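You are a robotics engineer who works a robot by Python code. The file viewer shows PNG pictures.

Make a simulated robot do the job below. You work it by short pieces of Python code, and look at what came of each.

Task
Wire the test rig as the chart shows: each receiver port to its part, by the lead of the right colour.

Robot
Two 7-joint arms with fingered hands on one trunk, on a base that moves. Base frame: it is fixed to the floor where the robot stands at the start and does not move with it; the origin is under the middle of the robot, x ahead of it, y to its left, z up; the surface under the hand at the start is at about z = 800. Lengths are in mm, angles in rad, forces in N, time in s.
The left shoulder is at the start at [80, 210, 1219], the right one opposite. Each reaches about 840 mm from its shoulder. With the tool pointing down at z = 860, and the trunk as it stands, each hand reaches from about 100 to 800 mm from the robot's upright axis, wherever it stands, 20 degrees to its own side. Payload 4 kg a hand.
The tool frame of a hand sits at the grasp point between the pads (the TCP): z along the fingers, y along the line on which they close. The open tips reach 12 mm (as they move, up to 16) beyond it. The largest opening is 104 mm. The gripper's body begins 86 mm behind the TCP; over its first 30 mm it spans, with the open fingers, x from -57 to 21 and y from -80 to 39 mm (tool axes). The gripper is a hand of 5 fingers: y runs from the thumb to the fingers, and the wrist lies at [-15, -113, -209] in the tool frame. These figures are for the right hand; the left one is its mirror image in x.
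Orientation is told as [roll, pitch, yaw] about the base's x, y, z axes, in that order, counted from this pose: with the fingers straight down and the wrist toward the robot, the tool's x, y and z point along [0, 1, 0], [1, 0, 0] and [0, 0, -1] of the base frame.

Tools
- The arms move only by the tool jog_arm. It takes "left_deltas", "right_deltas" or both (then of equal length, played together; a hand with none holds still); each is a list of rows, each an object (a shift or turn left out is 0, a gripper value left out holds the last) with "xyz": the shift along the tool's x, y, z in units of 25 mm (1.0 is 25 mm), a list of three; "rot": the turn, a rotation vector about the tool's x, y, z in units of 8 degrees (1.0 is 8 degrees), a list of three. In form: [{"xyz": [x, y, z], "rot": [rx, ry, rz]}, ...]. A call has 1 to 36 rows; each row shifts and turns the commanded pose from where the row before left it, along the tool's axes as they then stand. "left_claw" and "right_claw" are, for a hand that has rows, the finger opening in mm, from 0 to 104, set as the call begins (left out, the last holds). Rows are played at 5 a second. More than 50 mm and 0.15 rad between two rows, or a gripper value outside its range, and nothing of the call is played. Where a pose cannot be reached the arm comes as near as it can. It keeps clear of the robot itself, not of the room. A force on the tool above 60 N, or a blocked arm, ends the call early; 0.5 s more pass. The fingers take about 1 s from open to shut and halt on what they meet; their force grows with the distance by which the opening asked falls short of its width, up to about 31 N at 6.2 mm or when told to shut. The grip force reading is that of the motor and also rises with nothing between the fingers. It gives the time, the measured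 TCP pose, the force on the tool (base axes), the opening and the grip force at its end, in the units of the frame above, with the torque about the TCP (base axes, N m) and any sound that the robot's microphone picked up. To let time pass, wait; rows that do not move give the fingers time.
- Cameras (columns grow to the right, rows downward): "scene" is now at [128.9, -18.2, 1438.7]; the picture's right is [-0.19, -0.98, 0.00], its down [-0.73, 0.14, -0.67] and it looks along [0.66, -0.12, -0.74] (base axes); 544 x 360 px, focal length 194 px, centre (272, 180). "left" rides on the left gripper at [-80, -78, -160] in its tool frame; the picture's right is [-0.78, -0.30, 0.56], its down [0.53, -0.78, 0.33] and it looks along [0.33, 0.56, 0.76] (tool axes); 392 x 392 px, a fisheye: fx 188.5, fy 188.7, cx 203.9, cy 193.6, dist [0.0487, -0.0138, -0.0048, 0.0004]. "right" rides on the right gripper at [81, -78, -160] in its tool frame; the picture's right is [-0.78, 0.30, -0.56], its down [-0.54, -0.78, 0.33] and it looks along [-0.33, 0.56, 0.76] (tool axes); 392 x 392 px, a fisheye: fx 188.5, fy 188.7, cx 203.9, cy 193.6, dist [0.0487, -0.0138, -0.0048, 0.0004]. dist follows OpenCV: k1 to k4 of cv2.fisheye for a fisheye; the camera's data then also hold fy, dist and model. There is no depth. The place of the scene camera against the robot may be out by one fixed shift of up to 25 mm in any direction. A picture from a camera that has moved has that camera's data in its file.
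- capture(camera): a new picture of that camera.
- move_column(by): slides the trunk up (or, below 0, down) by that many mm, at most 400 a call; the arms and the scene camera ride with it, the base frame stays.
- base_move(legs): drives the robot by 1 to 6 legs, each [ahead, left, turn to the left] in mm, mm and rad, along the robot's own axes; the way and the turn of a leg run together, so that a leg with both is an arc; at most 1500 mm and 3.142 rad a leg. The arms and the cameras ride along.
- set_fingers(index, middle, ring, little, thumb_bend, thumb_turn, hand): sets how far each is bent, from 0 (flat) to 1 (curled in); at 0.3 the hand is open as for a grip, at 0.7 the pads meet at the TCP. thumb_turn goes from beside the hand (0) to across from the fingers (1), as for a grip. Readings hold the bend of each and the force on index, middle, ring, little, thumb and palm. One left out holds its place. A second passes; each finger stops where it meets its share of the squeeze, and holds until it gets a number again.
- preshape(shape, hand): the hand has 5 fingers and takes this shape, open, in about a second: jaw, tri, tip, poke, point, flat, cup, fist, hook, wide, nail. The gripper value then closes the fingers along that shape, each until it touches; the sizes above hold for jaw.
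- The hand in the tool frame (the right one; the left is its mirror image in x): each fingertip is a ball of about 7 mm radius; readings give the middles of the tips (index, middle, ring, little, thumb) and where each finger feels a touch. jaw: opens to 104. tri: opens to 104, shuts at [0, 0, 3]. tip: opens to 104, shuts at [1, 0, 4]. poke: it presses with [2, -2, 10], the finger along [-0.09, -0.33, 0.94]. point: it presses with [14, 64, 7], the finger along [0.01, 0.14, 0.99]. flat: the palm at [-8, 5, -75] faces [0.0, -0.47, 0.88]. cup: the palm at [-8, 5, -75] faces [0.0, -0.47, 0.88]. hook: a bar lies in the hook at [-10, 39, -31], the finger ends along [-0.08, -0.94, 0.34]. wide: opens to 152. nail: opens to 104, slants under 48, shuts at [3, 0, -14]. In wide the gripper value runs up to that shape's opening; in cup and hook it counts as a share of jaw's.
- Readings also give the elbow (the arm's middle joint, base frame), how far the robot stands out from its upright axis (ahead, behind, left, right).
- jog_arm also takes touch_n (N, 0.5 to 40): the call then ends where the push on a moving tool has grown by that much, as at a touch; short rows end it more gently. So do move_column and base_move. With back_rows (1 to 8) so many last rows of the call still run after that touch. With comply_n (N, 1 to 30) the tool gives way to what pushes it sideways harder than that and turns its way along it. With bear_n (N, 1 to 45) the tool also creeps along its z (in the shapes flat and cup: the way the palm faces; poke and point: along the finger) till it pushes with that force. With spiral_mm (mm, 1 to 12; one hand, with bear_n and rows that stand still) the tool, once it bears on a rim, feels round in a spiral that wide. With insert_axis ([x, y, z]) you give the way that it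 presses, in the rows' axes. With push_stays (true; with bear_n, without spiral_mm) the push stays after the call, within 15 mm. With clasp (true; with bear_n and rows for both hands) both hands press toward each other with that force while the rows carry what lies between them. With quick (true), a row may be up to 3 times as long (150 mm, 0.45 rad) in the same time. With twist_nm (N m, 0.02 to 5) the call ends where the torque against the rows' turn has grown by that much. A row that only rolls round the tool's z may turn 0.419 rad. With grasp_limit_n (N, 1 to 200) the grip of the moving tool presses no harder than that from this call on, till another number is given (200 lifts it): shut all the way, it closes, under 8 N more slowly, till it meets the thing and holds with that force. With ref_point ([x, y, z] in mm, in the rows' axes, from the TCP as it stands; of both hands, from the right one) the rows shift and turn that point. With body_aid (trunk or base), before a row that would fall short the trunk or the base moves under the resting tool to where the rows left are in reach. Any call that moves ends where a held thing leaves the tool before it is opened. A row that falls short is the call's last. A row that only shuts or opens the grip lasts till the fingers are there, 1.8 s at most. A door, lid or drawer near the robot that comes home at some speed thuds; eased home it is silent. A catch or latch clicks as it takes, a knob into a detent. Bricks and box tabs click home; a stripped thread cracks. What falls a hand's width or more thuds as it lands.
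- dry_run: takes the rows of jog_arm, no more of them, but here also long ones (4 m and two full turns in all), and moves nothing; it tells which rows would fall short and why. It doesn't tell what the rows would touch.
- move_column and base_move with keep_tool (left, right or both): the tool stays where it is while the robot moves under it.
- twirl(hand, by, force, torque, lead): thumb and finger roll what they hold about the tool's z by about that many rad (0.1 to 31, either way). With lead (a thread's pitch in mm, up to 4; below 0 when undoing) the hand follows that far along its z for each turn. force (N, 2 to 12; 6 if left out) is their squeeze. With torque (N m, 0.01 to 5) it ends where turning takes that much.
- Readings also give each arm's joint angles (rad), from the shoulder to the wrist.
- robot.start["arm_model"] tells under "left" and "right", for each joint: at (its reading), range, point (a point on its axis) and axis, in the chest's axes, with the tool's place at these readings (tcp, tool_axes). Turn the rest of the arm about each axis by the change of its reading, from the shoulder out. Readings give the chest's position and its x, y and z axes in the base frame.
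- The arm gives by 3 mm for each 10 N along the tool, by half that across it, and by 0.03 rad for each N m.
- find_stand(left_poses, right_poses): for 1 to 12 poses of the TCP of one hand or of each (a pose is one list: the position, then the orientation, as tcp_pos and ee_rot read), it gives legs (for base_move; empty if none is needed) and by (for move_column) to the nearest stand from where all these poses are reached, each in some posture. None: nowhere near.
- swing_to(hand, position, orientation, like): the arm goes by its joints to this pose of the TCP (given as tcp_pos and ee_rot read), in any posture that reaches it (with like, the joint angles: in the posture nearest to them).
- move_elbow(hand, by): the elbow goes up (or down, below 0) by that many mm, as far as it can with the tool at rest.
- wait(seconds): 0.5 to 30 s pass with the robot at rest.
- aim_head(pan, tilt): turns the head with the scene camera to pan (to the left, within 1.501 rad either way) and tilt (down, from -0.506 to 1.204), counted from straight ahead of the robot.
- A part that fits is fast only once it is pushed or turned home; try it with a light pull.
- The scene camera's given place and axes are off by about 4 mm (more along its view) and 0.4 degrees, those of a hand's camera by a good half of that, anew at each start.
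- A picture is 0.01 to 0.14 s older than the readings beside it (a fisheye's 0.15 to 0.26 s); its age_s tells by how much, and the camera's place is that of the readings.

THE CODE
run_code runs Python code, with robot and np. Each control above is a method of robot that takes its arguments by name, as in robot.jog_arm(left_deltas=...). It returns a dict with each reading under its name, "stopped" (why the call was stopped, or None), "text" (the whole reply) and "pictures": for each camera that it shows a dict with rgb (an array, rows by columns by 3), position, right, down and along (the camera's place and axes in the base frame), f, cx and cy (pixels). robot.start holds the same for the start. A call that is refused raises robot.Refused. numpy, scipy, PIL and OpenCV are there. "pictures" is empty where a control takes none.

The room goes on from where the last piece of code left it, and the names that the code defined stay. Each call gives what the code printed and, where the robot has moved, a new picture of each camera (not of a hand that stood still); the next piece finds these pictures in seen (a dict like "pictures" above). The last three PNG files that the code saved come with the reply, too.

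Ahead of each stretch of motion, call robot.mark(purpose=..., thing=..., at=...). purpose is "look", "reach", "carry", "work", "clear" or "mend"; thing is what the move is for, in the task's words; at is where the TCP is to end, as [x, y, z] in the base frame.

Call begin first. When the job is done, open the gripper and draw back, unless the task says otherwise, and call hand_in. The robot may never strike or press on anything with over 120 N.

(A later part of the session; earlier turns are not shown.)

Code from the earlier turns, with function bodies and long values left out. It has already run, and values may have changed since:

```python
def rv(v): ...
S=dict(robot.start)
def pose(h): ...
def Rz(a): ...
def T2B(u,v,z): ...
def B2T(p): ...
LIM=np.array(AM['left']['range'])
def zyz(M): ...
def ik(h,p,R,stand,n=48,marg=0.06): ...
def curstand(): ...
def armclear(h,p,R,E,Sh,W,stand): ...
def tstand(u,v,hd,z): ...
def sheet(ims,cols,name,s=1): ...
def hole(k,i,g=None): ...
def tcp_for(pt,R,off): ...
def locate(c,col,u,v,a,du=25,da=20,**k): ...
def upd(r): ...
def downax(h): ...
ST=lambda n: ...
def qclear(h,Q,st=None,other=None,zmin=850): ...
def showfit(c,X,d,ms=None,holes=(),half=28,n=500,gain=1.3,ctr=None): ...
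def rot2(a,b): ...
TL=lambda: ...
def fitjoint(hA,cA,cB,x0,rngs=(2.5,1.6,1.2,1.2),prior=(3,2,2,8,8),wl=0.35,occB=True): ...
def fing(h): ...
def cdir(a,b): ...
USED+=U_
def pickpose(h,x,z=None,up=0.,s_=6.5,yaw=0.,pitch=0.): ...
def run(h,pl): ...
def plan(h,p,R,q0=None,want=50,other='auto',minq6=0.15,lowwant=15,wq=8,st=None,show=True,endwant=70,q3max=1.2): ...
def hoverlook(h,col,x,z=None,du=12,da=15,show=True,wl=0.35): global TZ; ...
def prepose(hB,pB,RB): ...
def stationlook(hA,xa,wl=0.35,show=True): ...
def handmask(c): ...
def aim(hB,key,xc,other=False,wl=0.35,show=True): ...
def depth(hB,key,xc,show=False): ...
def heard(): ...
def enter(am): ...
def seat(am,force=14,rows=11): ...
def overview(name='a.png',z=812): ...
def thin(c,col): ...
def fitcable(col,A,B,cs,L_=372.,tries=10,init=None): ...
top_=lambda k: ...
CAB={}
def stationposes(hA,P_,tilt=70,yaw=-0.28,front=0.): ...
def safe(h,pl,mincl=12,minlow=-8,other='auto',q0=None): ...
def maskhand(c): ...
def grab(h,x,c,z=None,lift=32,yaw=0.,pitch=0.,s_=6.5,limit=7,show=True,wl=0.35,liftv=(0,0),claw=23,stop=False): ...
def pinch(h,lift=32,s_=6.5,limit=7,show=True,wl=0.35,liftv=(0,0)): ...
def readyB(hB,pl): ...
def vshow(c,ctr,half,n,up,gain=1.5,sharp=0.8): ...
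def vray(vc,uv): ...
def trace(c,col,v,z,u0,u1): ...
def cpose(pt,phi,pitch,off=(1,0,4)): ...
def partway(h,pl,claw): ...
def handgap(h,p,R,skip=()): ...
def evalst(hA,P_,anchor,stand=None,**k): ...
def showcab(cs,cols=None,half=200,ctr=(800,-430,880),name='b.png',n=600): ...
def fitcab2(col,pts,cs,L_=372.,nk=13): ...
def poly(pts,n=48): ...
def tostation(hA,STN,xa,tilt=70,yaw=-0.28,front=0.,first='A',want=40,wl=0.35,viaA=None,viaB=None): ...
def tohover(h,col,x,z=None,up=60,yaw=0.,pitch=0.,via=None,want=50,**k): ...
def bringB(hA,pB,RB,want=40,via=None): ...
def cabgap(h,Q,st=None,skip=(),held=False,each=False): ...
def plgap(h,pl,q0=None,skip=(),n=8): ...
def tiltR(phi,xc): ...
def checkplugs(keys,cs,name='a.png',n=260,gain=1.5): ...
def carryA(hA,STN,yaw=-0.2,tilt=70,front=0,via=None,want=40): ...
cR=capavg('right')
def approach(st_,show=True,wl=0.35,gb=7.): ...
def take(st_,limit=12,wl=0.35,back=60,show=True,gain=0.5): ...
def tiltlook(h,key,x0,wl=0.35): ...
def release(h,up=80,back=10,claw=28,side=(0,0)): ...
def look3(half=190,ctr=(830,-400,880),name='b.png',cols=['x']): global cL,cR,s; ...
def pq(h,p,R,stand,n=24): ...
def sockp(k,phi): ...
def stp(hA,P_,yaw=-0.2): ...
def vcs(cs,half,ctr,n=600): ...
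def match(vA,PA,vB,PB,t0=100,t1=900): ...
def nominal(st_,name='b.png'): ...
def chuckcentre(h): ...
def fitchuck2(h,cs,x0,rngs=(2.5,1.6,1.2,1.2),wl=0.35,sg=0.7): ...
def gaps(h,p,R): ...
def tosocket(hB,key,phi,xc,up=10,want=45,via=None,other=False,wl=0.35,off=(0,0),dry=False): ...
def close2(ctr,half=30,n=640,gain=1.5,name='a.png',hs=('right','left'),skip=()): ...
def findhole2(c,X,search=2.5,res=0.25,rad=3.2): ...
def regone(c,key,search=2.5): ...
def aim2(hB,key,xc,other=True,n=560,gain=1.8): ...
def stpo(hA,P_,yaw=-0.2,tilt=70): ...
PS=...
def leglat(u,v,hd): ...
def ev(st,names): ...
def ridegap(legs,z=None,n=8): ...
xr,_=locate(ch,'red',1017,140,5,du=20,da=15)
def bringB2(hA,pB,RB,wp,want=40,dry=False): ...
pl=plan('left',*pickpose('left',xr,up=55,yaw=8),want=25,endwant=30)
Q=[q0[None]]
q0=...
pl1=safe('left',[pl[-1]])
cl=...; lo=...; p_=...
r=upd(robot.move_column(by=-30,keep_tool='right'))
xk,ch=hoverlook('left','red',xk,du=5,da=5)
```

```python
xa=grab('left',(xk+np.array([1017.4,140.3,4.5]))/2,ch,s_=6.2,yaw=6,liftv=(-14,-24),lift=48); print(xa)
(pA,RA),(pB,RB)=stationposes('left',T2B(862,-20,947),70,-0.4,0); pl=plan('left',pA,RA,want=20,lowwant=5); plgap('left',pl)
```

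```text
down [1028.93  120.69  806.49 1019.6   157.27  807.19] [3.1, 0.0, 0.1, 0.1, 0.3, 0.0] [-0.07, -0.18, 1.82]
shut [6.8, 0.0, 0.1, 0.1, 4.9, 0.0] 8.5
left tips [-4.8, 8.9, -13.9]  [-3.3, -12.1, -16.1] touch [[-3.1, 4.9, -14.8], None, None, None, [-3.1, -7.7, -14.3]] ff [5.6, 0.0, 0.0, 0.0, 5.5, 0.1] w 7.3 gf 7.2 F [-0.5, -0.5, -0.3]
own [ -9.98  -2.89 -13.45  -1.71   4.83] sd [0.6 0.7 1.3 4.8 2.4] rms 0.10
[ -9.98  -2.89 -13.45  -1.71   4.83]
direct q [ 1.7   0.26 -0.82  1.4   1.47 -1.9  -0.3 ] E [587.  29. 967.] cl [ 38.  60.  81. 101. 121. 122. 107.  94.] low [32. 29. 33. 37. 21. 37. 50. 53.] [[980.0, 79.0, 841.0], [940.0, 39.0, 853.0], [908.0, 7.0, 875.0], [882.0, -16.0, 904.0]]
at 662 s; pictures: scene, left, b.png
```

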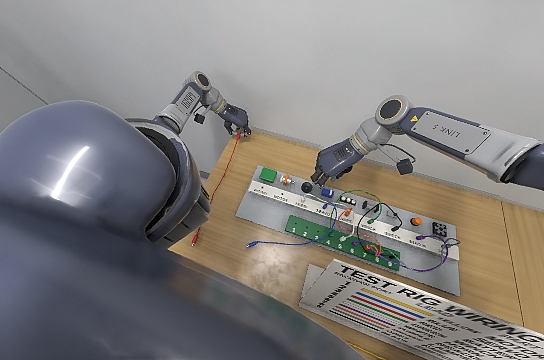

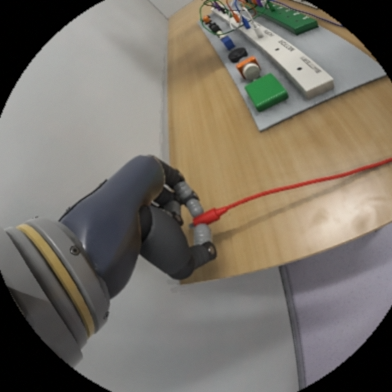

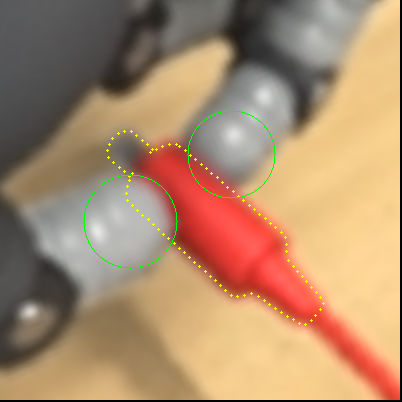

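```python
print(S['left_joint angles'])
p,R=pose('left'); Rm=rv(0.45*__import__('scipy').spatial.transform.Rotation.from_matrix(RA@R.T).as_rotvec())@R
Q,E,Sh,W=ik('left',pA,RA,curstand(),72,0.1); 
for q,e in zip(Q,E): print(q.round(2),B2T(e).round())
```

```text
[1.283, 0.979, -1.241, 0.852, 1.571, -1.436, -1.677]
[-1.44 -0.26  2.32  1.4   1.47 -1.9  -0.3 ] [587.  29. 967.]
[-1.32 -0.31  2.14  1.4   1.54 -1.85 -0.3 ] [577.  43. 972.]
[-1.24 -0.36  1.99  1.4   1.61 -1.79 -0.3 ] [568.  59. 977.]
[-1.19 -0.41  1.88  1.4   1.67 -1.74 -0.3 ] [560.  74. 983.]
[-1.15 -0.47  1.78  1.4   1.74 -1.68 -0.31] [554.  89. 991.]
[-1.13 -0.52  1.7   1.4   1.81 -1.63 -0.32] [548. 104. 999.]
[-1.13 -0.58  1.62  1.4   1.87 -1.57 -0.33] [ 544.  119. 1009.]
[-1.12 -0.63  1.55  1.4   1.94 -1.52 -0.35] [ 541.  134. 1019.]
[-1.13 -0.69  1.49  1.4   2.01 -1.47 -0.38] [ 540.  148. 1030.]
[-1.14 -0.75  1.43  1.4   2.08 -1.42 -0.4 ] [ 540.  162. 1042.]
[-1.15 -0.8   1.37  1.4   2.15 -1.37 -0.43] [ 541.  175. 1055.]
[-1.17 -0.86  1.32  1.4   2.22 -1.32 -0.46] [ 543.  187. 1068.]
[-1.19 -0.91  1.26  1.4   2.3  -1.28 -0.5 ] [ 547.  199. 1081.]
[-1.21 -0.96  1.21  1.4   2.38 -1.24 -0.54] [ 552.  210. 1095.]
[-1.24 -1.01  1.16  1.4   2.46 -1.2  -0.59] [ 558.  220. 1109.]
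[-1.44 -0.26  2.32  1.4  -1.67  1.9   2.84] [587.  29. 967.]
[-1.32 -0.31  2.14  1.4  -1.6   1.85  2.85] [577.  43. 972.]
[-1.24 -0.36  1.99  1.4  -1.53  1.79  2.85] [568.  59. 977.]
[-1.19 -0.41  1.88  1.4  -1.47  1.74  2.84] [560.  74. 983.]
[-1.15 -0.47  1.78  1.4  -1.4   1.68  2.83] [554.  89. 991.]
[-1.13 -0.52  1.7   1.4  -1.34  1.63  2.82] [548. 104. 999.]
[-1.13 -0.58  1.62  1.4  -1.27  1.57  2.81] [ 544.  119. 1009.]
[-1.12 -0.63  1.55  1.4  -1.2   1.52  2.79] [ 541.  134. 1019.]
[-1.13 -0.69  1.49  1.4  -1.13  1.47  2.77] [ 540.  148. 1030.]
[-1.14 -0.75  1.43  1.4  -1.06  1.42  2.74] [ 540.  162. 1042.]
[-1.15 -0.8   1.37  1.4  -0.99  1.37  2.71] [ 541.  175. 1055.]
[-1.17 -0.86  1.32  1.4  -0.92  1.32  2.68] [ 543.  187. 1068.]
[-1.19 -0.91  1.26  1.4  -0.84  1.28  2.64] [ 547.  199. 1081.]
[-1.21 -0.96  1.21  1.4  -0.76  1.24  2.6 ] [ 552.  210. 1095.]
[-1.24 -1.01  1.16  1.4  -0.68  1.2   2.55] [ 558.  220. 1109.]
[ 1.7   0.26 -0.82  1.4   1.47 -1.9  -0.3 ] [587.  29. 967.]
[ 1.7   0.26 -0.82  1.4  -1.67  1.9   2.84] [587.  29. 967.]
[ 1.74  1.25 -2.25  1.4  -0.23  1.08  2.28] [ 605.  251. 1179.]
[ 1.71  1.3  -2.31  1.4  -0.13  1.07  2.21] [ 617.  254. 1192.]
[ 1.67  1.34 -2.36  1.4  -0.03  1.06  2.15] [ 630.  255. 1205.]
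[ 1.62  1.38 -2.42  1.4   0.07  1.06  2.09] [ 644.  255. 1217.]
at 662 s; pictures: none, as the robot has not moved
```

```python
def planq(h,p,R,like,q0=None):
    Q,E,Sh,W=ik(h,p,R,curstand(),72,0.1); 
    if not len(Q): return None
    i=np.linalg.norm(Q-np.array(like),axis=1).argmin(); return (p,R,Q[i]),B2T(E[i]).round()
for P_,y in (((880,-50,947),-0.35),((880,-70,947),-0.35),((870,-70,947),-0.45),((890,-60,947),-0.3),((870,-90,947),-0.4)):
    (pA,RA),(pB,RB)=stationposes('left',T2B(*P_),70,y,0); a,e=planq('left',pA,RA,[1.55,0.85,-1.9,1.3,2.45,-0.9,-0.85]); print(P_,y,a[2].round(2),e,pq('right',*prepose('right',pB,RB),curstand()))
print(LIM)
```

```text
(880, -50, 947) -0.35 [ 1.62  0.19 -0.78  1.46  1.43 -1.82 -0.26] [588.   7. 963.] (np.float64(113.7568487361703), np.float64(1.277751416316577))
(880, -70, 947) -0.35 [ 1.62  0.14 -0.8   1.5   1.4  -1.8  -0.25] [584.  -7. 962.] (np.float64(116.69360047736552), np.float64(1.317210098318426))
(870, -70, 947) -0.45 [ 1.75  1.09 -2.1   1.46  2.63 -1.03 -0.66] [ 601.  234. 1132.] (np.float64(119.22965867238347), np.float64(1.4429733463936194))
(890, -60, 947) -0.3 [ 1.64  0.16 -0.81  1.49  1.41 -1.76 -0.24] [585.  -1. 962.] (np.float64(112.96634378307684), np.float64(1.2053744605257126))
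(870, -90, 947) -0.4 [ 1.74  1.12 -2.18  1.54  2.72 -0.89 -0.71] [ 605.  238. 1142.] (np.float64(121.44840210908959), np.float64(1.4377727558497757))
[[-1.87  1.87]
 [-1.15  2.16]
 [-2.57  2.57]
 [ 0.03  2.57]
 [-2.86  2.86]
 [-2.01  2.01]
 [-3.    3.  ]]
at 662 s; pictures: none, as the robot has not moved
```

```python
c0=curstand()
for z in (1330,1360):
  st=(*c0[:3],z)
  for P_,y in (((862,-20,947),-0.4),((880,-50,947),-0.35),((870,-50,947),-0.45),((870,-70,947),-0.45),((900,-60,947),-0.35)):
    (pA,RA),(pB,RB)=stationposes('left',T2B(*P_),70,y,0); Q,E,Sh,W=ik('left',pA,RA,st,72,0.1); i=np.linalg.norm(Q-np.array([1.55,0.85,-1.9,1.3,2.45,-0.9,-0.85]),axis=1).argmin()
    print(z,P_,y,Q[i].round(2),B2T(E[i]).round(),np.round(pq('right',*prepose('right',pB,RB),st),1),np.round(pq('right',*sockp(('S',1),100),st),1))
```

```text
1330 (862, -20, 947) -0.4 [ 1.75  1.01 -2.17  1.16  2.7  -1.17 -0.87] [ 601.  222. 1180.] [125.4   1.2] [90.9  0.7]
1330 (880, -50, 947) -0.35 [ 1.76  0.93 -2.11  1.22  2.6  -1.07 -0.79] [ 595.  209. 1159.] [130.7   1.1] [90.9  0.7]
1330 (870, -50, 947) -0.45 [ 1.72  0.92 -2.07  1.18  2.55 -1.17 -0.78] [ 605.  208. 1157.] [133.3   1.3] [90.9  0.7]
1330 (870, -70, 947) -0.45 [ 1.72  0.9  -2.08  1.23  2.52 -1.11 -0.76] [ 604.  204. 1151.] [138.3   1.3] [90.9  0.7]
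1330 (900, -60, 947) -0.35 [ 1.72  0.86 -1.99  1.19  2.5  -1.08 -0.71] [ 603.  196. 1141.] [130.8   1.1] [90.9  0.7]
1360 (862, -20, 947) -0.4 [ 1.75  0.88 -2.07  1.04  2.56 -1.24 -0.87] [ 597.  200. 1176.] [120.7   1.1] [81.2  0.6]
1360 (880, -50, 947) -0.35 [ 1.74  0.84 -2.06  1.1   2.55 -1.12 -0.83] [ 598.  193. 1167.] [126.2   1.1] [81.2  0.6]
1360 (870, -50, 947) -0.45 [ 1.69  0.84 -2.02  1.06  2.49 -1.22 -0.82] [ 609.  191. 1166.] [129.1   1.2] [81.2  0.6]
1360 (870, -70, 947) -0.45 [ 1.7   0.81 -2.03  1.11  2.47 -1.16 -0.8 ] [ 607.  187. 1161.] [134.4   1.2] [81.2  0.6]
1360 (900, -60, 947) -0.35 [ 1.66  0.82 -2.    1.06  2.54 -1.11 -0.8 ] [ 615.  187. 1161.] [126.   1.] [81.2  0.6]
at 662 s; pictures: none, as the robot has not moved
```

```python
(pA,RA),(pB,RB)=stationposes('left',T2B(872,-45,947),70,-0.42,0)
robot.mark(purpose='carry',thing='the red plug, to the other hand',at=list(pA))
r=upd(robot.move_column(by=68)); print(r['stopped'],curstand()[3],B2T(pose('left')[0]),B2T(pose('right')[0]))
a,e=planq('left',pA,RA,[1.65,0.9,-2.0,1.2,2.5,-1.1,-0.8]); print(a[2],e); pl=safe('left',[a])
cl,p_,lo=qclear('left',np.array(S['left_joint angles'])+(a[2]-np.array(S['left_joint angles']))*np.linspace(0,1,9)[:,None],None,('right',*pose('right'))); print(cl.round(),lo.round(),B2T(p_).round().tolist())
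assert cl.min()>25 and lo.min()>860
run('left',pl); fing('left'); look3(half=230,ctr=(770,-40,880))
```

```text
None 1326.5 [1013.6   114.72  907.6 ] [ 867.56 -250.5  1014.7 ]
[ 1.74  0.94 -2.08  1.2   2.57 -1.15 -0.78] [ 600.  210. 1157.]
[ 38.  49.  62.  77.  94. 112. 131. 149. 132.] [899. 894. 891. 889. 890. 895. 902. 903. 900.] [[1012.0, 111.0, 909.0], [995.0, 92.0, 905.0], [976.0, 71.0, 903.0], [957.0, 49.0, 903.0], [937.0, 27.0, 904.0], [918.0, 4.0, 908.0], [900.0, -17.0, 915.0], [884.0, -38.0, 924.0], [870.0, -56.0, 934.0]]
left at [868.6 -54.9 934.2] elbow [ 587.  203. 1146.] dq 0.12 []
left tips [-4.8, 8.9, -13.9]  [-3.3, -12.1, -16.1] touch [[-3.3, 5.0, -14.1], None, None, None, [-3.5, -8.6, -14.5]] ff [5.4, 0.0, 0.1, 0.0, 5.5, 0.0] w 7.2 gf 7.2 F [0.1, -0.1, -0.2]
at 666 s; pictures: scene, right, left, b.png
```

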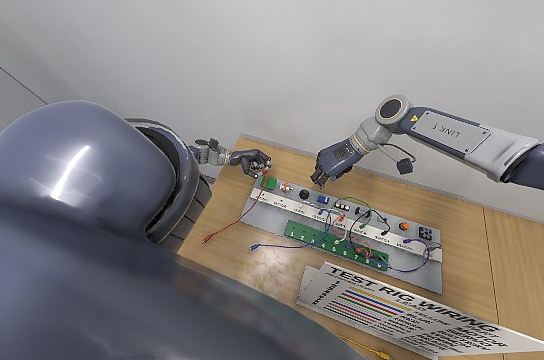

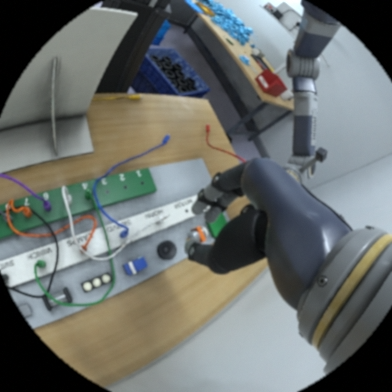

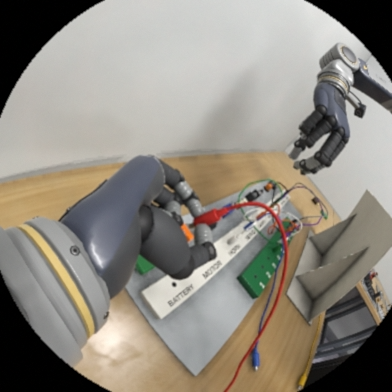

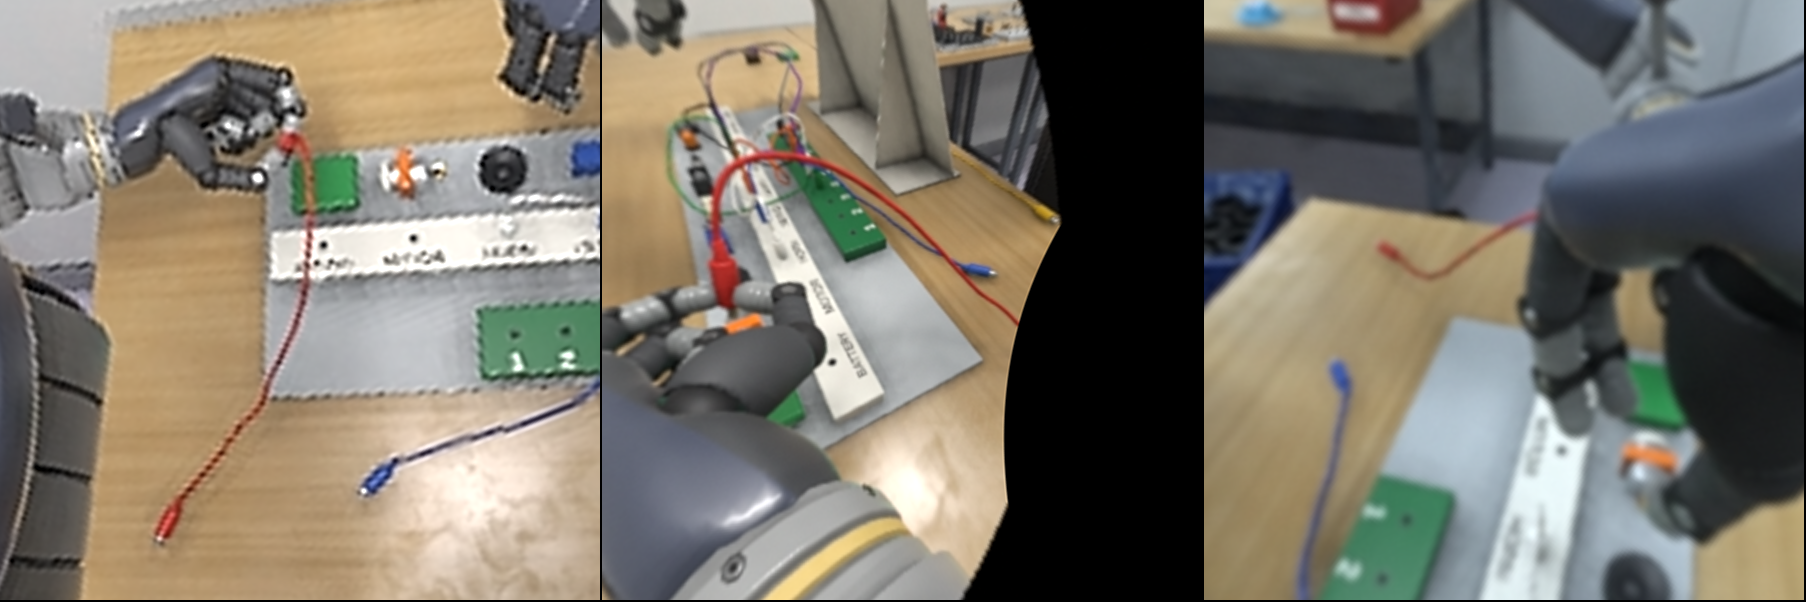

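```python
CAB['tmp']=poly([(870,-53,968),(862,-66,992),(830,-65,990),(790,-50,930),(745,-25,855),(700,5,812),(625,72,806)])
pre=prepose('right',pB,RB); pl=plan('right',*pre,want=40); plgap('right',pl); print(B2T(pre[0]))
g=cabgap('right',np.array(S['right_joint angles'])+(pl[-1][2]-np.array(S['right_joint angles']))*np.linspace(0,1,9)[:,None],each=True)['tmp']; print(g.round())
if len(pl)==1 and g.min()>20:
    robot.mark(purpose='reach',thing='the red plug in the other hand',at=list(pB)); run('right',safe('right',pl)); st_=stationlook('left',xa)
```

```text
via [ 0.03  1.35 -2.07  1.36 -0.    0.13  0.68] q [-0.1   1.26 -1.92  1.23  1.35 -0.16  0.03] E [ 759. -510. 1244.] cl [ 91. 118.  91.  71.  63.  58.  48.  32.] low [148. 133. 126. 115. 109. 109. 101.  93.] [[869.0, -217.0, 1010.0], [885.0, -139.0, 1001.0], [906.0, -122.0, 980.0], [927.0, -103.0, 986.0], [921.0, -88.0, 974.0]]
   gap tmp [151 125 100  77  58  46  39  34  29  35  43  50  55  55  52  47  39]
[910.51 -81.39 968.82]
[151.  99.  75.  86.  98. 102.  91.  68.  39.]
at 666 s; pictures: none, as the robot has not moved
```

```python
print(S['right_joint angles'])
Q,E,Sh,W=ik('right',*pre,curstand(),72,0.1); ok=Q[:,1]>0.1; cl=armclear('right',*pre,E,Sh,W,curstand())
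for q,e,c_ in zip(Q[ok],E[ok],cl[ok]):
    if q[5]>0 and c_>30: print(q.round(2),B2T(e).round(),round(c_))
```

```text
[-0.016, 1.604, -2.056, 1.073, -0.583, 1.213, 1.339]
[-0.33  1.59 -2.46  1.23  1.81  0.24  0.14] [ 778. -437. 1350.] 116
[-0.3   1.56 -2.39  1.23  1.8   0.19  0.08] [ 779. -450. 1339.] 120
[-0.26  1.52 -2.32  1.23  1.8   0.14  0.01] [ 778. -461. 1327.] 124
[-0.23  1.48 -2.25  1.23  1.83  0.09 -0.09] [ 777. -472. 1315.] 126
[-0.2   1.44 -2.18  1.23  2.03  0.04 -0.37] [ 775. -482. 1302.] 129
[-0.17  1.4  -2.11  1.23 -2.55  0.02 -2.14] [ 772. -491. 1288.] 131
[-0.14  1.36 -2.05  1.23 -1.89  0.06 -2.87] [ 768. -498. 1274.] 132
[-0.05  0.97 -1.51  1.23 -1.94  0.45  2.88] [ 714. -515. 1157.] 38
at 666 s; pictures: none, as the robot has not moved
```

```python
for P_,y in (((880,-50,947),-0.25),((890,-55,947),-0.25),((900,-60,947),-0.22),((880,-50,947),-0.2),((872,-45,947),-0.25)):
    (pA2,RA2),(pB2,RB2)=stationposes('left',T2B(*P_),70,y,0); Q,E,Sh,W=ik('left',pA2,RA2,curstand(),72,0.04); i=np.linalg.norm(Q-np.array(S['left_joint angles']),axis=1).argmin()
    a,e=planq('right',*prepose('right',pB2,RB2),[0,1.35,-2.05,1.2,-0.5,0.35,1.7]); b,e2=planq('right',pB2,RB2,a[2]); print(P_,y,Q[i].round(2),a[2].round(2),b[2].round(2))
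from scipy.spatial.transform import Rotation as Rot_
for dg in (8,12,16,-12):
    RB3=RB@Rz(np.radians(dg)); a,e=planq('right',*prepose('right',pB,RB3),[0,1.35,-2.05,1.2,-0.5,0.35,1.7]); b,e2=planq('right',pB,RB3,a[2]); print(dg,a[2].round(2),b[2].round(2))
b,e2=planq('right',pB,RB,[0,1.35,-2.05,1.2,-0.5,0.35,1.7]); print(b[2].round(2))
```

```text
(880, -50, 947) -0.25 [ 1.8   0.98 -2.22  1.3   2.76 -0.94 -0.87] [-0.18  1.35 -2.02  1.05 -0.33  0.28  1.76] [-0.22  1.35 -2.08  1.17 -0.27  0.12  1.75]
(890, -55, 947) -0.25 [ 1.81  0.93 -2.14  1.28  2.65 -0.96 -0.79] [-0.17  1.31 -1.95  1.01 -0.49  0.34  1.85] [-0.2   1.31 -2.02  1.14 -0.54  0.17  1.95]
(900, -60, 947) -0.22 [ 1.79  0.92 -2.13  1.29  2.66 -0.91 -0.78] [-0.18  1.31 -1.94  0.93 -0.42  0.42  1.76] [-0.2   1.31 -2.01  1.08 -0.4   0.24  1.79]
(880, -50, 947) -0.2 [ 1.29  0.05 -0.29  1.33  1.26 -1.75 -0.47] [-0.18  1.3  -1.94  0.99 -0.48  0.38  1.81] [-0.21  1.3  -2.01  1.13 -0.5   0.21  1.88]
(872, -45, 947) -0.25 [ 1.79  0.11 -0.86  1.31  1.33 -1.76 -0.48] [-0.18  1.35 -2.02  1.08 -0.38  0.26  1.81] [-0.23  1.34 -2.08  1.19 -0.38  0.09  1.86]
8 [-0.19  1.44 -2.19  1.3  -0.21 -0.17  1.98] [-0.3   1.42 -2.2   1.33 -0.13 -0.3   1.95]
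12 [-0.18  1.44 -2.19  1.34 -0.12 -0.24  1.95] [-0.3   1.41 -2.2   1.34 -0.06 -0.36  1.94]
16 [-0.18  1.44 -2.19  1.37 -0.06 -0.31  1.94] [-0.31  1.41 -2.19  1.36 -0.01 -0.42  1.95]
-12 [-0.18  1.36 -2.02  1.11 -0.5   0.22  1.86] [-0.23  1.35 -2.08  1.21 -0.75  0.06  2.15]
[-0.26  1.38 -2.14  1.29 -0.11 -0.16  1.75]
at 666 s; pictures: none, as the robot has not moved
```

```python
RB3=RB@Rz(np.radians(6)); pre=prepose('right',pB,RB3); Q,E,Sh,W=ik('right',*pre,curstand(),360,0.1); i=np.linalg.norm(Q-np.array([-0.19,1.42,-2.16,1.28,-0.15,-0.13,1.9]),axis=1).argmin(); print(Q[i].round(2))
pl=safe('right',[(*pre,Q[i])]); plgap('right',pl)
cl,p_,lo=qclear('right',np.array(S['right_joint angles'])+(Q[i]-np.array(S['right_joint angles']))*np.linspace(0,1,9)[:,None],None,('left',*pose('left'))); print(cl.round(),B2T(p_).round().tolist())
g=cabgap('right',np.array(S['right_joint angles'])+(Q[i]-np.array(S['right_joint angles']))*np.linspace(0,1,9)[:,None],each=True)['tmp']; print(g.round())
if g.min()>20 and cl.min()>25:
    robot.mark(purpose='reach',thing='the red plug in the other hand',at=list(pB)); run('right',pl); print(S['right_joint angles']); st_=stationlook('left',xa)
```

```text
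[-0.18  1.42 -2.16  1.29 -0.15 -0.13  1.87]
   gap tmp [151 116  84  57  41  30  27  32  39]
[ 91. 103. 115.  97.  76.  62.  52.  41.  33.] [[867.0, -254.0, 1018.0], [871.0, -218.0, 1009.0], [876.0, -186.0, 1001.0], [881.0, -157.0, 995.0], [886.0, -133.0, 990.0], [892.0, -113.0, 986.0], [898.0, -99.0, 981.0], [903.0, -89.0, 975.0], [908.0, -85.0, 968.0]]
[151. 116.  84.  57.  41.  30.  27.  32.  39.]
right at [907.5 -85.1 966. ] elbow [ 771. -488. 1297.] dq 0.02 []
[-0.157, 1.424, -2.159, 1.307, -0.148, -0.133, 1.852]
own [ -9.93  -4.49 -13.07  -3.     7.42] sd [0.6 0.6 1.2 4.5 2.2] rms 0.20
joint [ -9.55  -3.68 -11.83  -9.39   4.96] sd [0.2 0.1 0.2 1.1 0.7] rms 0.33
holes 2 2 in B [51.33  4.66 25.52] [-0.07  0.17  0.98]
at 668 s; pictures: scene, right, a.png
```

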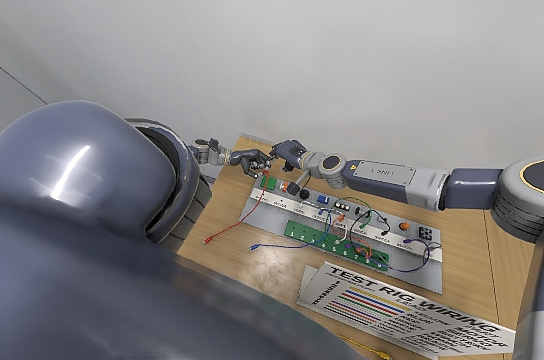

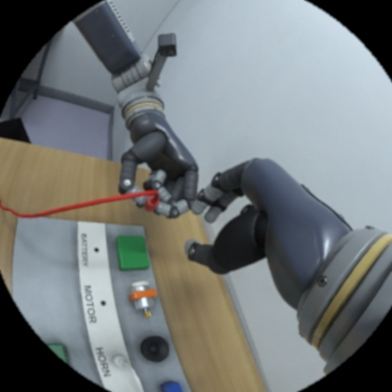

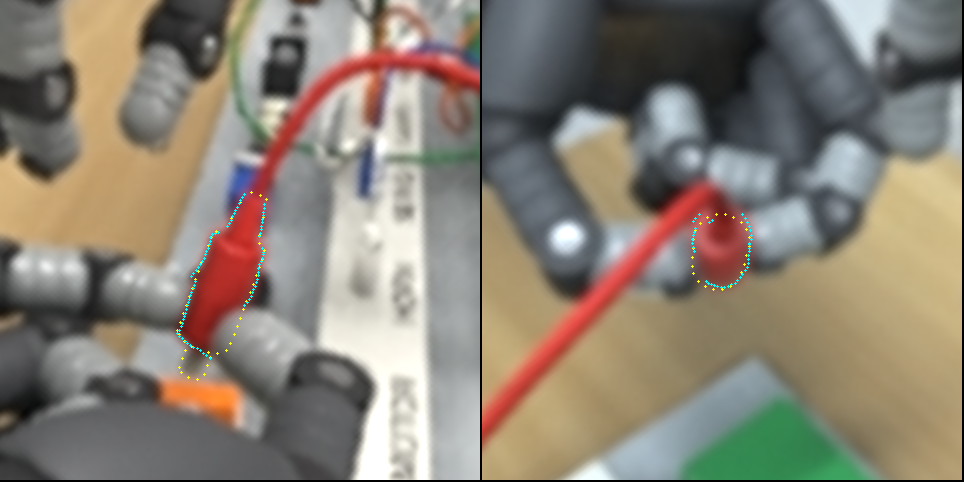

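```python
xa2,X,d,ms=fitjoint('left',st_['cA'],st_['cB'],np.array([-9.9,-3.6,-13,-3,5.5]),prior=(1,1,1,1.0,1.0)); cur=st_['cur']; print(cur[1].T@(X-cur[0]),cur[1].T@d)
sheet([showfit(c_,X,d,ms,n=480,half=30,ctr=X-6*d) for c_ in(st_['cA'],st_['cB'])],2,'a.png')
RB2=rot2(cur[1][:,2],d)@cur[1]; pB2=tcp_for(X-7*d,RB2,np.array([-0.1,1.8,3.5]))
Q,E,Sh,W=ik('right',pB2,RB2,curstand(),360,0.1); i=np.linalg.norm(Q-np.array(S['right_joint angles']),axis=1).argmin(); print(Q[i].round(2),B2T(E[i]).round())
```

```text
joint [ -9.6   -3.68 -11.89  -7.95   5.64] sd [0.2 0.1 0.2 1.1 0.6] rms 0.40
[51.34  4.72 25.46] [-0.08  0.15  0.99]
[-0.17  1.2  -2.06  1.39 -0.42 -0.41  1.84] [ 758. -490. 1229.]
at 668 s; pictures: a.png
```

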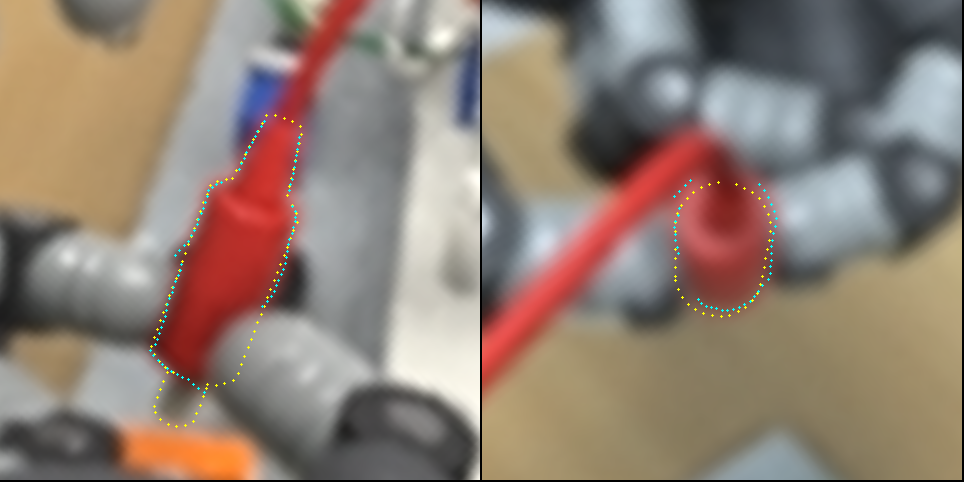

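```python
st_.update(xa=xa2,X=X,d=d); st_=approach(st_,gb=6.8); nominal(st_); print(S['right_joint angles'])
```

```text
joint [-10.6   -3.49 -12.99  -6.82   7.31] sd [0.2 0.2 0.2 1.  1. ] rms 0.37
in B [-0.67  2.63  9.38] [-0.03 -0.01  1.  ] ffA [6.7, 0.0, 0.1, 0.1, 6.6, 0.0] ffB [0.0, 0.1, 0.0, 0.1, 0.0, 0.0] elbow [ 745. -505. 1207.]
[-0.103, 1.129, -1.993, 1.403, -0.384, -0.38, 1.682]
at 672 s; pictures: scene, right, a.png, b.png
```

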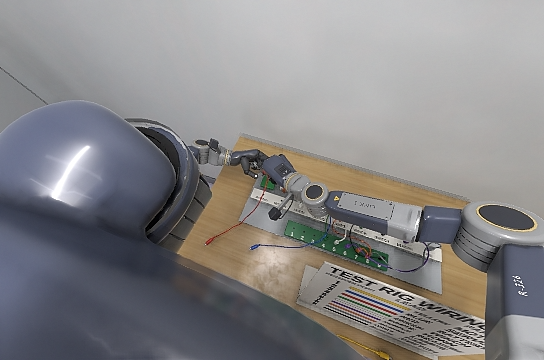

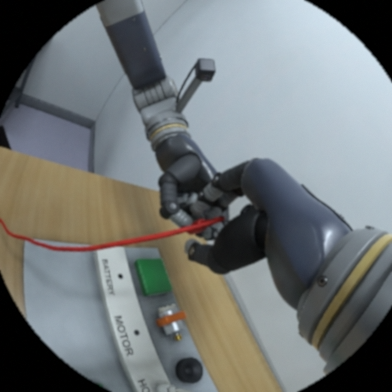

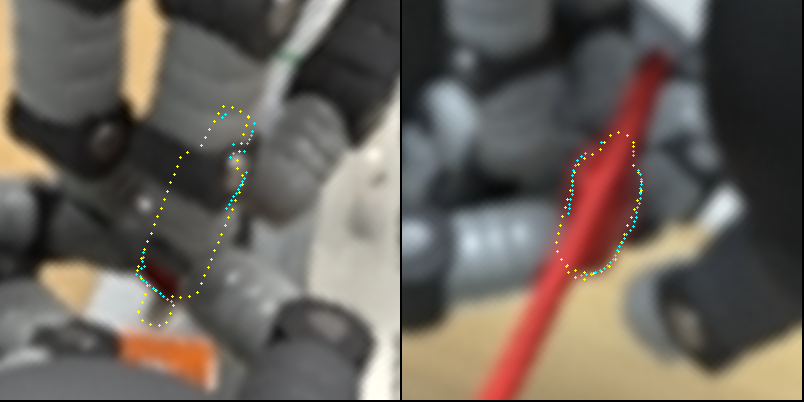

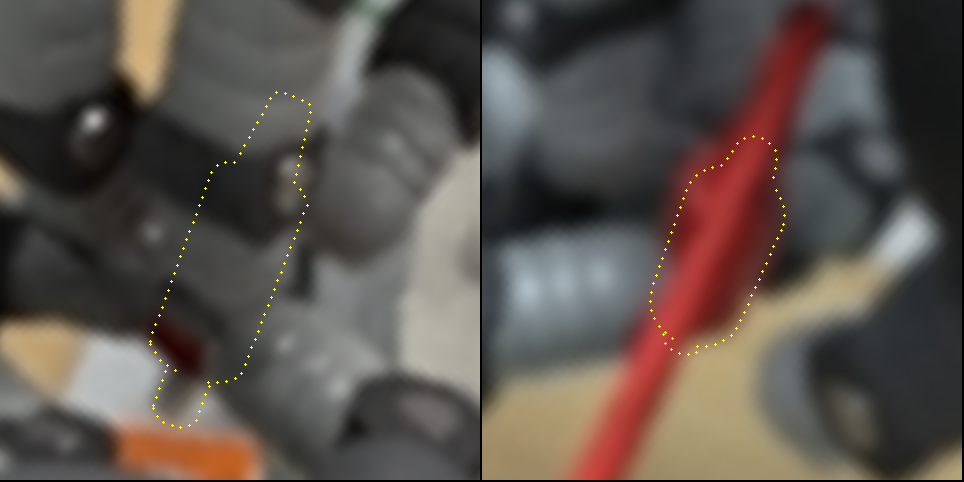

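```python
xc=take(st_,gain=0.8,back=110); print(xc); del CAB['tmp']; print(B2T(pose('left')[0]),S['left_joint angles'],B2T(S['left_elbow']))
H=hole('S',1); tipc=xc[:3]+TL()*cdir(*xc[3:])
for phi in (70,85,100,115):
    R=tiltR(phi,xc); print(phi,pq('right',tcp_for(H,R,tipc),R,curstand()))
pl=tosocket('right',('S',1),90,xc,up=10,want=40,dry=True)
```

```text
err [-0.67  0.83 -0.92]
right tips [8.9, 7.9, 3.7] [-7.3, 8.5, 3.8] [0.1, -10.9, 3.3] touch [[5.9, 4.3, 5.6], [-5.1, 5.6, 6.0], None, None, [-1.3, -4.8, 2.1]] ff [3.3, 4.8, 0.0, 0.0, 4.5, 0.0] w 5.6 gf 8.4 F [0.06, 0.65, 0.72]
right tips [9.1, 7.1, 4.7] [-8.8, 7.3, 3.6] [0.8, -10.3, 2.2] touch [[5.0, 4.4, 4.5], [-6.0, 5.5, 4.4], None, None, [-0.1, -3.9, 3.4]] ff [4.7, 9.8, 0.0, 0.0, 7.5, 0.1] w 4.8 gf 8.1 F [-0.1, 0.3, 0.0]
chuck [-0.38 -0.02  9.15  1.13 -2.85] sd [0.2 0.2 0.2 1.5 1.5] rms 0.27 tip in tool [ 0.02 -1.01 29.12]
[-0.38 -0.02  9.15  1.13 -2.85]
[906.79  47.25 957.7 ] [1.627, 0.949, -1.758, 0.864, 2.461, -1.487, -0.73] [ 625.02  212.9  1161.  ]
70 (np.float64(99.46034427800205), np.float64(1.021485809283766))
85 (np.float64(98.44634785031877), np.float64(0.9004335578153218))
100 (np.float64(93.04053868055172), np.float64(0.7218216002345772))
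115 (np.float64(81.18481590120331), np.float64(0.462315141800321))
direct q [-0.49  1.26 -2.16  0.88 -0.68  0.37  2.07] E [ 764. -397. 1249.] cl [83. 82. 72. 68. 72. 75. 74. 77.] low [78. 64. 49. 34. 21.  9. -0. -7.] [[857.0, -47.0, 942.0], [845.0, -36.0, 919.0], [837.0, -34.0, 897.0], [833.0, -39.0, 878.0]]
at 680 s; pictures: scene, right, left, b.png
```

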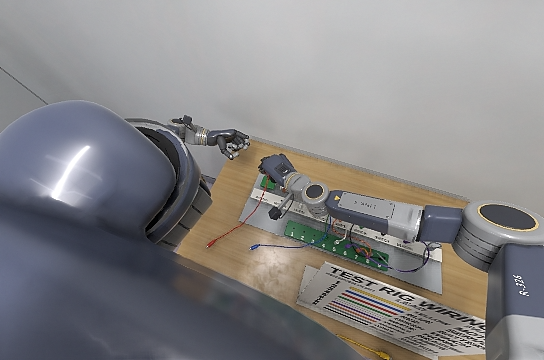

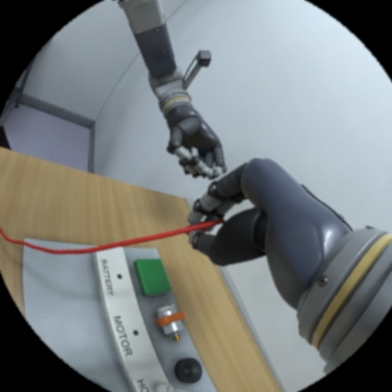

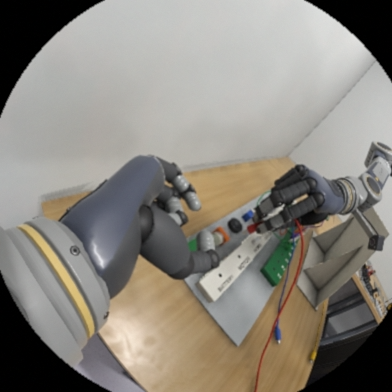

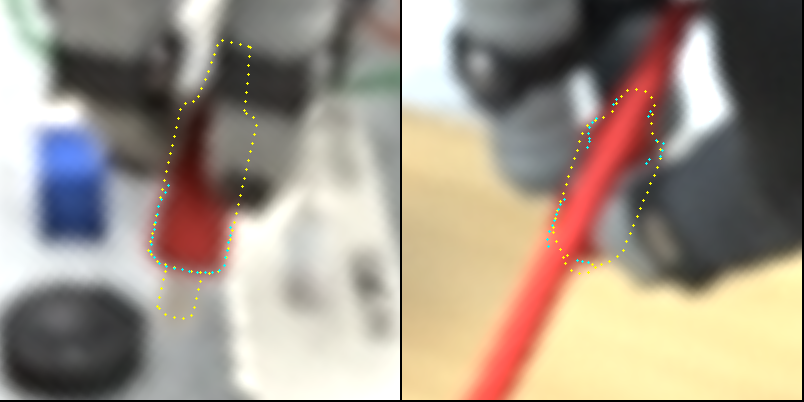

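```python
am=tosocket('right',('S',1),92,xc,up=11,want=40,other=True)
```

```text
direct q [-0.49  1.26 -2.15  0.86 -0.64  0.4   2.  ] E [ 764. -396. 1249.] cl [83. 82. 71. 69. 72. 74. 73. 76.] low [78. 63. 48. 33. 20.  9. -0. -6.] [[857.0, -47.0, 942.0], [846.0, -37.0, 918.0], [837.0, -35.0, 896.0], [833.0, -39.0, 878.0]]
right at [833.7 -48.4 864.5] elbow [ 769. -397. 1254.] dq 0.05 []
right tips [9.1, 7.1, 4.7] [-8.0, 8.1, 3.5] [-0.2, -10.0, 3.2] touch [[4.8, 3.5, 3.6], [-4.3, 7.0, 4.8], None, None, [-0.7, -4.6, 3.3]] ff [5.4, 11.0, 0.0, 0.1, 7.3, 0.0] w 4.8 gf 8.3 F [-0.1, 0.4, 0.6]
right holes ['S2'] err [0.04] shift [ 0.6 -0.5  0.5] [ 0.6  0.6 -0.2]
no holes
chuck [-0.46  0.49  9.65  1.67 -4.49] sd [0.3 0.4 0.5 1.8 2.4] rms 0.41 tip in tool [ 0.12 -1.07 29.58]
tip-hole: kept [-1.52  1.5  10.39] refit [-1.61  1.46  9.93] axis [-0.01 -0.03 -1.  ] hole seen off [0.2  0.59 0.  ] 0.81
at 682 s; pictures: scene, right, a.png
```

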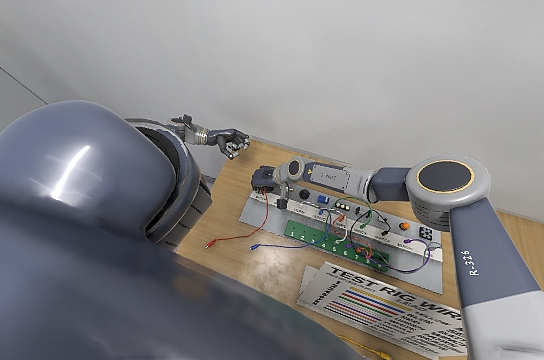

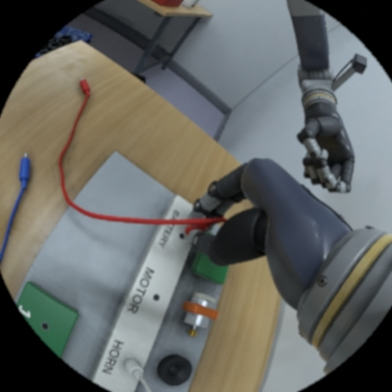

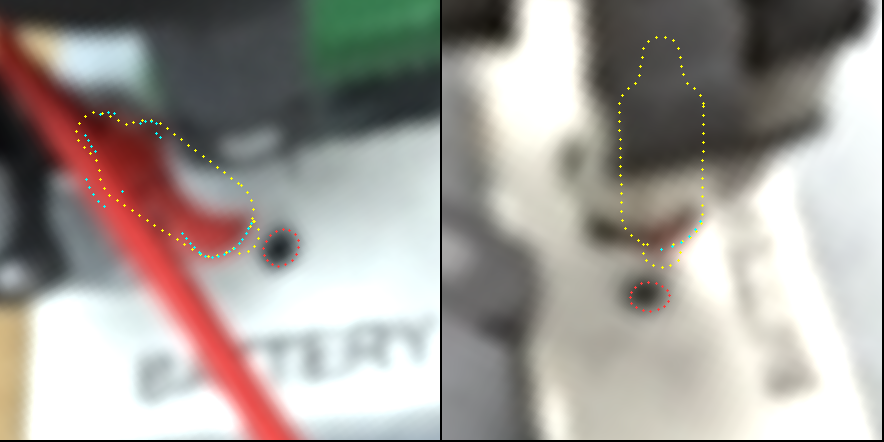

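```python
am['err']=T2B(-1.7,1.0,10.2); t=enter(am)
if t[2]<-2.5: ok,t=seat(am,force=15); print(ok); fing('right')
```

```text
tip-hole [ 0.59  1.16 -2.45] holes 1 F [-1.7, -1.6, 0.0] ff [5.5, 10.1, 0.0, 0.0, 10.8, 0.1] [] | stopped in row 6 (right hand): the force on the tool changed by as much as was asked; the commanded pose now lies on the row's line, as far along as the tool got
at 685 s; pictures: scene, right
```

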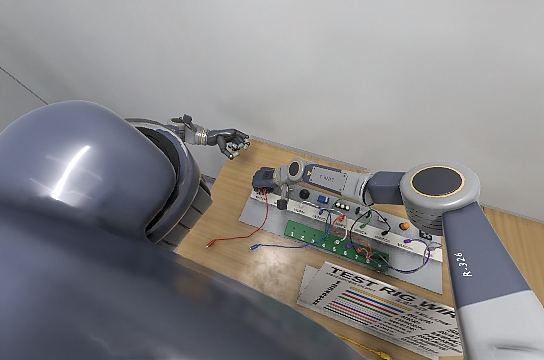

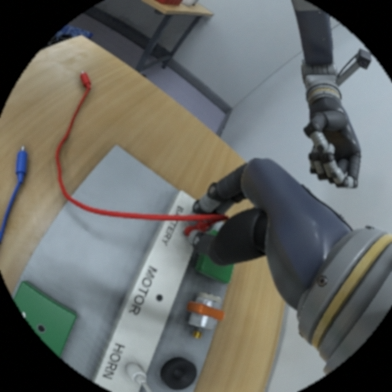

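```python
def seat2(am,shift=(0,0),force=15,rows=11):
    h,key=am['h'],am['key']; R=pose(h)[1]; row=[{'xyz':[float(k) for k in R.T@T2B(shift[0],shift[1],0)/25]}]
    upd(robot.jog_arm(**{h+'_deltas':row+ST(rows-1)},bear_n=force,insert_axis=downax(h))); ok=bool(heard())
    t,_=depth(h,key,am['xc']); print(ok); fing(h); return ok,t
ok,t=seat2(am,(-0.8,-1.0))
```

```text
tip-hole [  1.52   1.22 -12.  ] holes 1 F [-0.89, -2.19, 12.11] ff [10.4, 12.2, 0.0, 0.0, 10.4, 0.0] ['heard: snap'] | None
True
right tips [9.3, 8.3, 4.5] [-8.9, 4.9, 1.8] [-1.3, -9.2, 1.6] touch [[6.0, 4.4, 3.5], [-5.1, 2.7, 3.3], None, None, [0.3, -3.7, 2.7]] ff [10.4, 12.2, 0.0, 0.0, 10.4, 0.0] w 2.8 gf 11.7 F [-0.89, -2.19, 12.11]
at 688 s; pictures: scene, right
```

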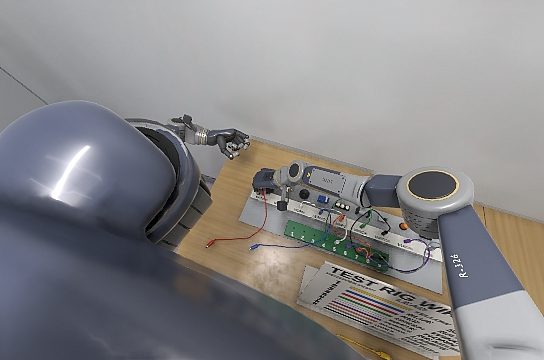

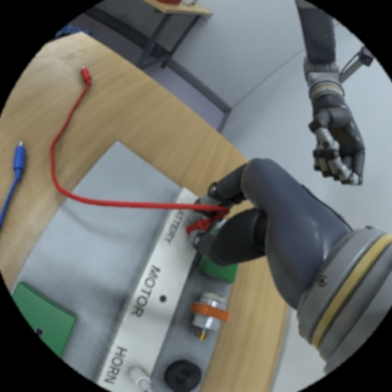

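```python
USED.append(('S',1)); release('right',up=130,back=35,claw=26,side=(0,-25))
look3(half=220,ctr=(720,-70,850))
xr2,_=locate(cR,'red',605,78,160,du=25,da=30); xb,_=locate(cR,'blue',641,-87,132,du=15,da=20)
PS.update(rt=[('left',*pickpose('left',xr2,up=u_)) for u_ in (0,55)],bt=[('left',*pickpose('left',xb,up=u_)) for u_ in (0,55)],yl=[('left',*pickpose('left',(490,-125,90),up=u_)) for u_ in (0,55)],
  yr=[('left',*pickpose('left',(600,-140,190)))],yrR=[('right',*pickpose('right',(560,-140,-145)))],
  stR2=stpo('left',(790,-240,960),yaw=-0.2),stB2=stpo('left',(790,-110,1020),yaw=-0.2),stY=stpo('left',(740,20,950),yaw=-0.2),
  P3R=[('right',*sockp(('P',3),112))],P2R=[('right',*sockp(('P',2),115))],P1R=[('right',*sockp(('P',1),115))],S2R=[('right',*sockp(('S',2),100))])
names=['rt','stR2','P3R','bt','stB2','P2R','yl','stY','S2R','yr','yrR','P1R']; print(names)
for (u,v,hd) in [(330,-200,0.0),(330,-200,0.2),(300,-200,0.1),(300,-200,0.3),(270,-200,0.1),(270,-200,0.3),(240,-200,0.2),(270,-260,0.25),(300,-260,0.35),(270,-150,0.15)]:
    for z in (1260,1325):
        print((u,v,hd,z),leglat(u,v,hd),list(ev(tstand(u,v,hd,z),names).values()))
```

```text
F [0.6, 0.5, 0.3] [0.1, 0.0, 0.1, 0.0, 0.1, 0.1]
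red search [599.5  68.  145. ] 0.53 fit [600.72  66.71 150.62] 0.23
blue search [641.  -85.5 132. ] 0.92 fit [640.64 -85.81 131.79] 0.19
['rt', 'stR2', 'P3R', 'bt', 'stB2', 'P2R', 'yl', 'stY', 'S2R', 'yr', 'yrR', 'P1R']
(330, -200, 0.0, 1260) [235. 305.] [-99, 81, 80, 83, 149, 84, -99, 93, 92, -37, 63, 85]
(330, -200, 0.0, 1325) [235. 305.] [-99, 81, 69, 83, 154, 89, -99, 97, 105, -37, 62, 88]
(330, -200, 0.2, 1260) [291. 252.] [102, 81, 86, 83, 156, 92, -99, 105, 98, -37, 82, 107]
(330, -200, 0.2, 1325) [291. 252.] [-99, 81, 93, 83, 156, 98, -99, 103, 130, -37, 74, 99]
(300, -200, 0.1, 1260) [294. 277.] [118, 81, 62, 83, 148, 83, -99, 93, 76, -37, 81, 84]
(300, -200, 0.1, 1325) [294. 277.] [-99, 81, 70, 83, 154, 73, -99, 97, 90, -37, 74, 88]
(300, -200, 0.3, 1260) [343. 213.] [139, 81, 85, 83, 155, 90, -99, 99, 103, -37, 68, 93]
(300, -200, 0.3, 1325) [343. 213.] [143, 81, 74, 83, 156, 97, -99, 103, 113, -37, 76, 98]
(270, -200, 0.1, 1260) [324. 274.] [143, 81, 50, 83, 142, 70, -99, 87, 60, -37, 41, 70]
(270, -200, 0.1, 1325) [324. 274.] [143, 81, 59, 83, 149, 74, -99, 90, 59, -37, 49, 73]
(270, -200, 0.3, 1260) [372. 204.] [143, 81, 74, 83, 152, 79, -99, 93, 96, -37, 77, 80]
(270, -200, 0.3, 1325) [372. 204.] [143, 81, 64, 83, 156, 85, -99, 97, 110, -37, 78, 86]
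(240, -200, 0.2, 1260) [379. 234.] [143, 81, 51, 83, 142, 52, -99, 78, 59, -37, 62, 68]
(240, -200, 0.2, 1325) [379. 234.] [143, 81, 58, 83, 149, 60, -99, 83, -99, -37, 69, 58]
(270, -260, 0.25, 1260) [376. 281.] [143, 81, 72, 83, 150, 88, -99, 91, 73, -37, 39, 87]
(270, -260, 0.25, 1325) [376. 281.] [143, 81, 77, 83, 155, 80, -99, 95, 83, -37, 77, 90]
(300, -260, 0.35, 1260) [374. 252.] [143, 81, 94, 83, 156, 99, -99, 99, 97, -37, 55, 92]
(300, -260, 0.35, 1325) [374. 252.] [143, 81, 99, 83, 156, 104, -99, 103, 128, -37, 58, 104]
(270, -150, 0.15, 1260) [330. 208.] [142, 81, 55, 83, 144, 58, 37, 85, 83, -37, 71, 59]
(270, -150, 0.15, 1325) [330. 208.] [143, 81, 63, 83, 152, 67, 99, 90, 85, -37, 72, 67]
at 692 s; pictures: scene, right, b.png
```

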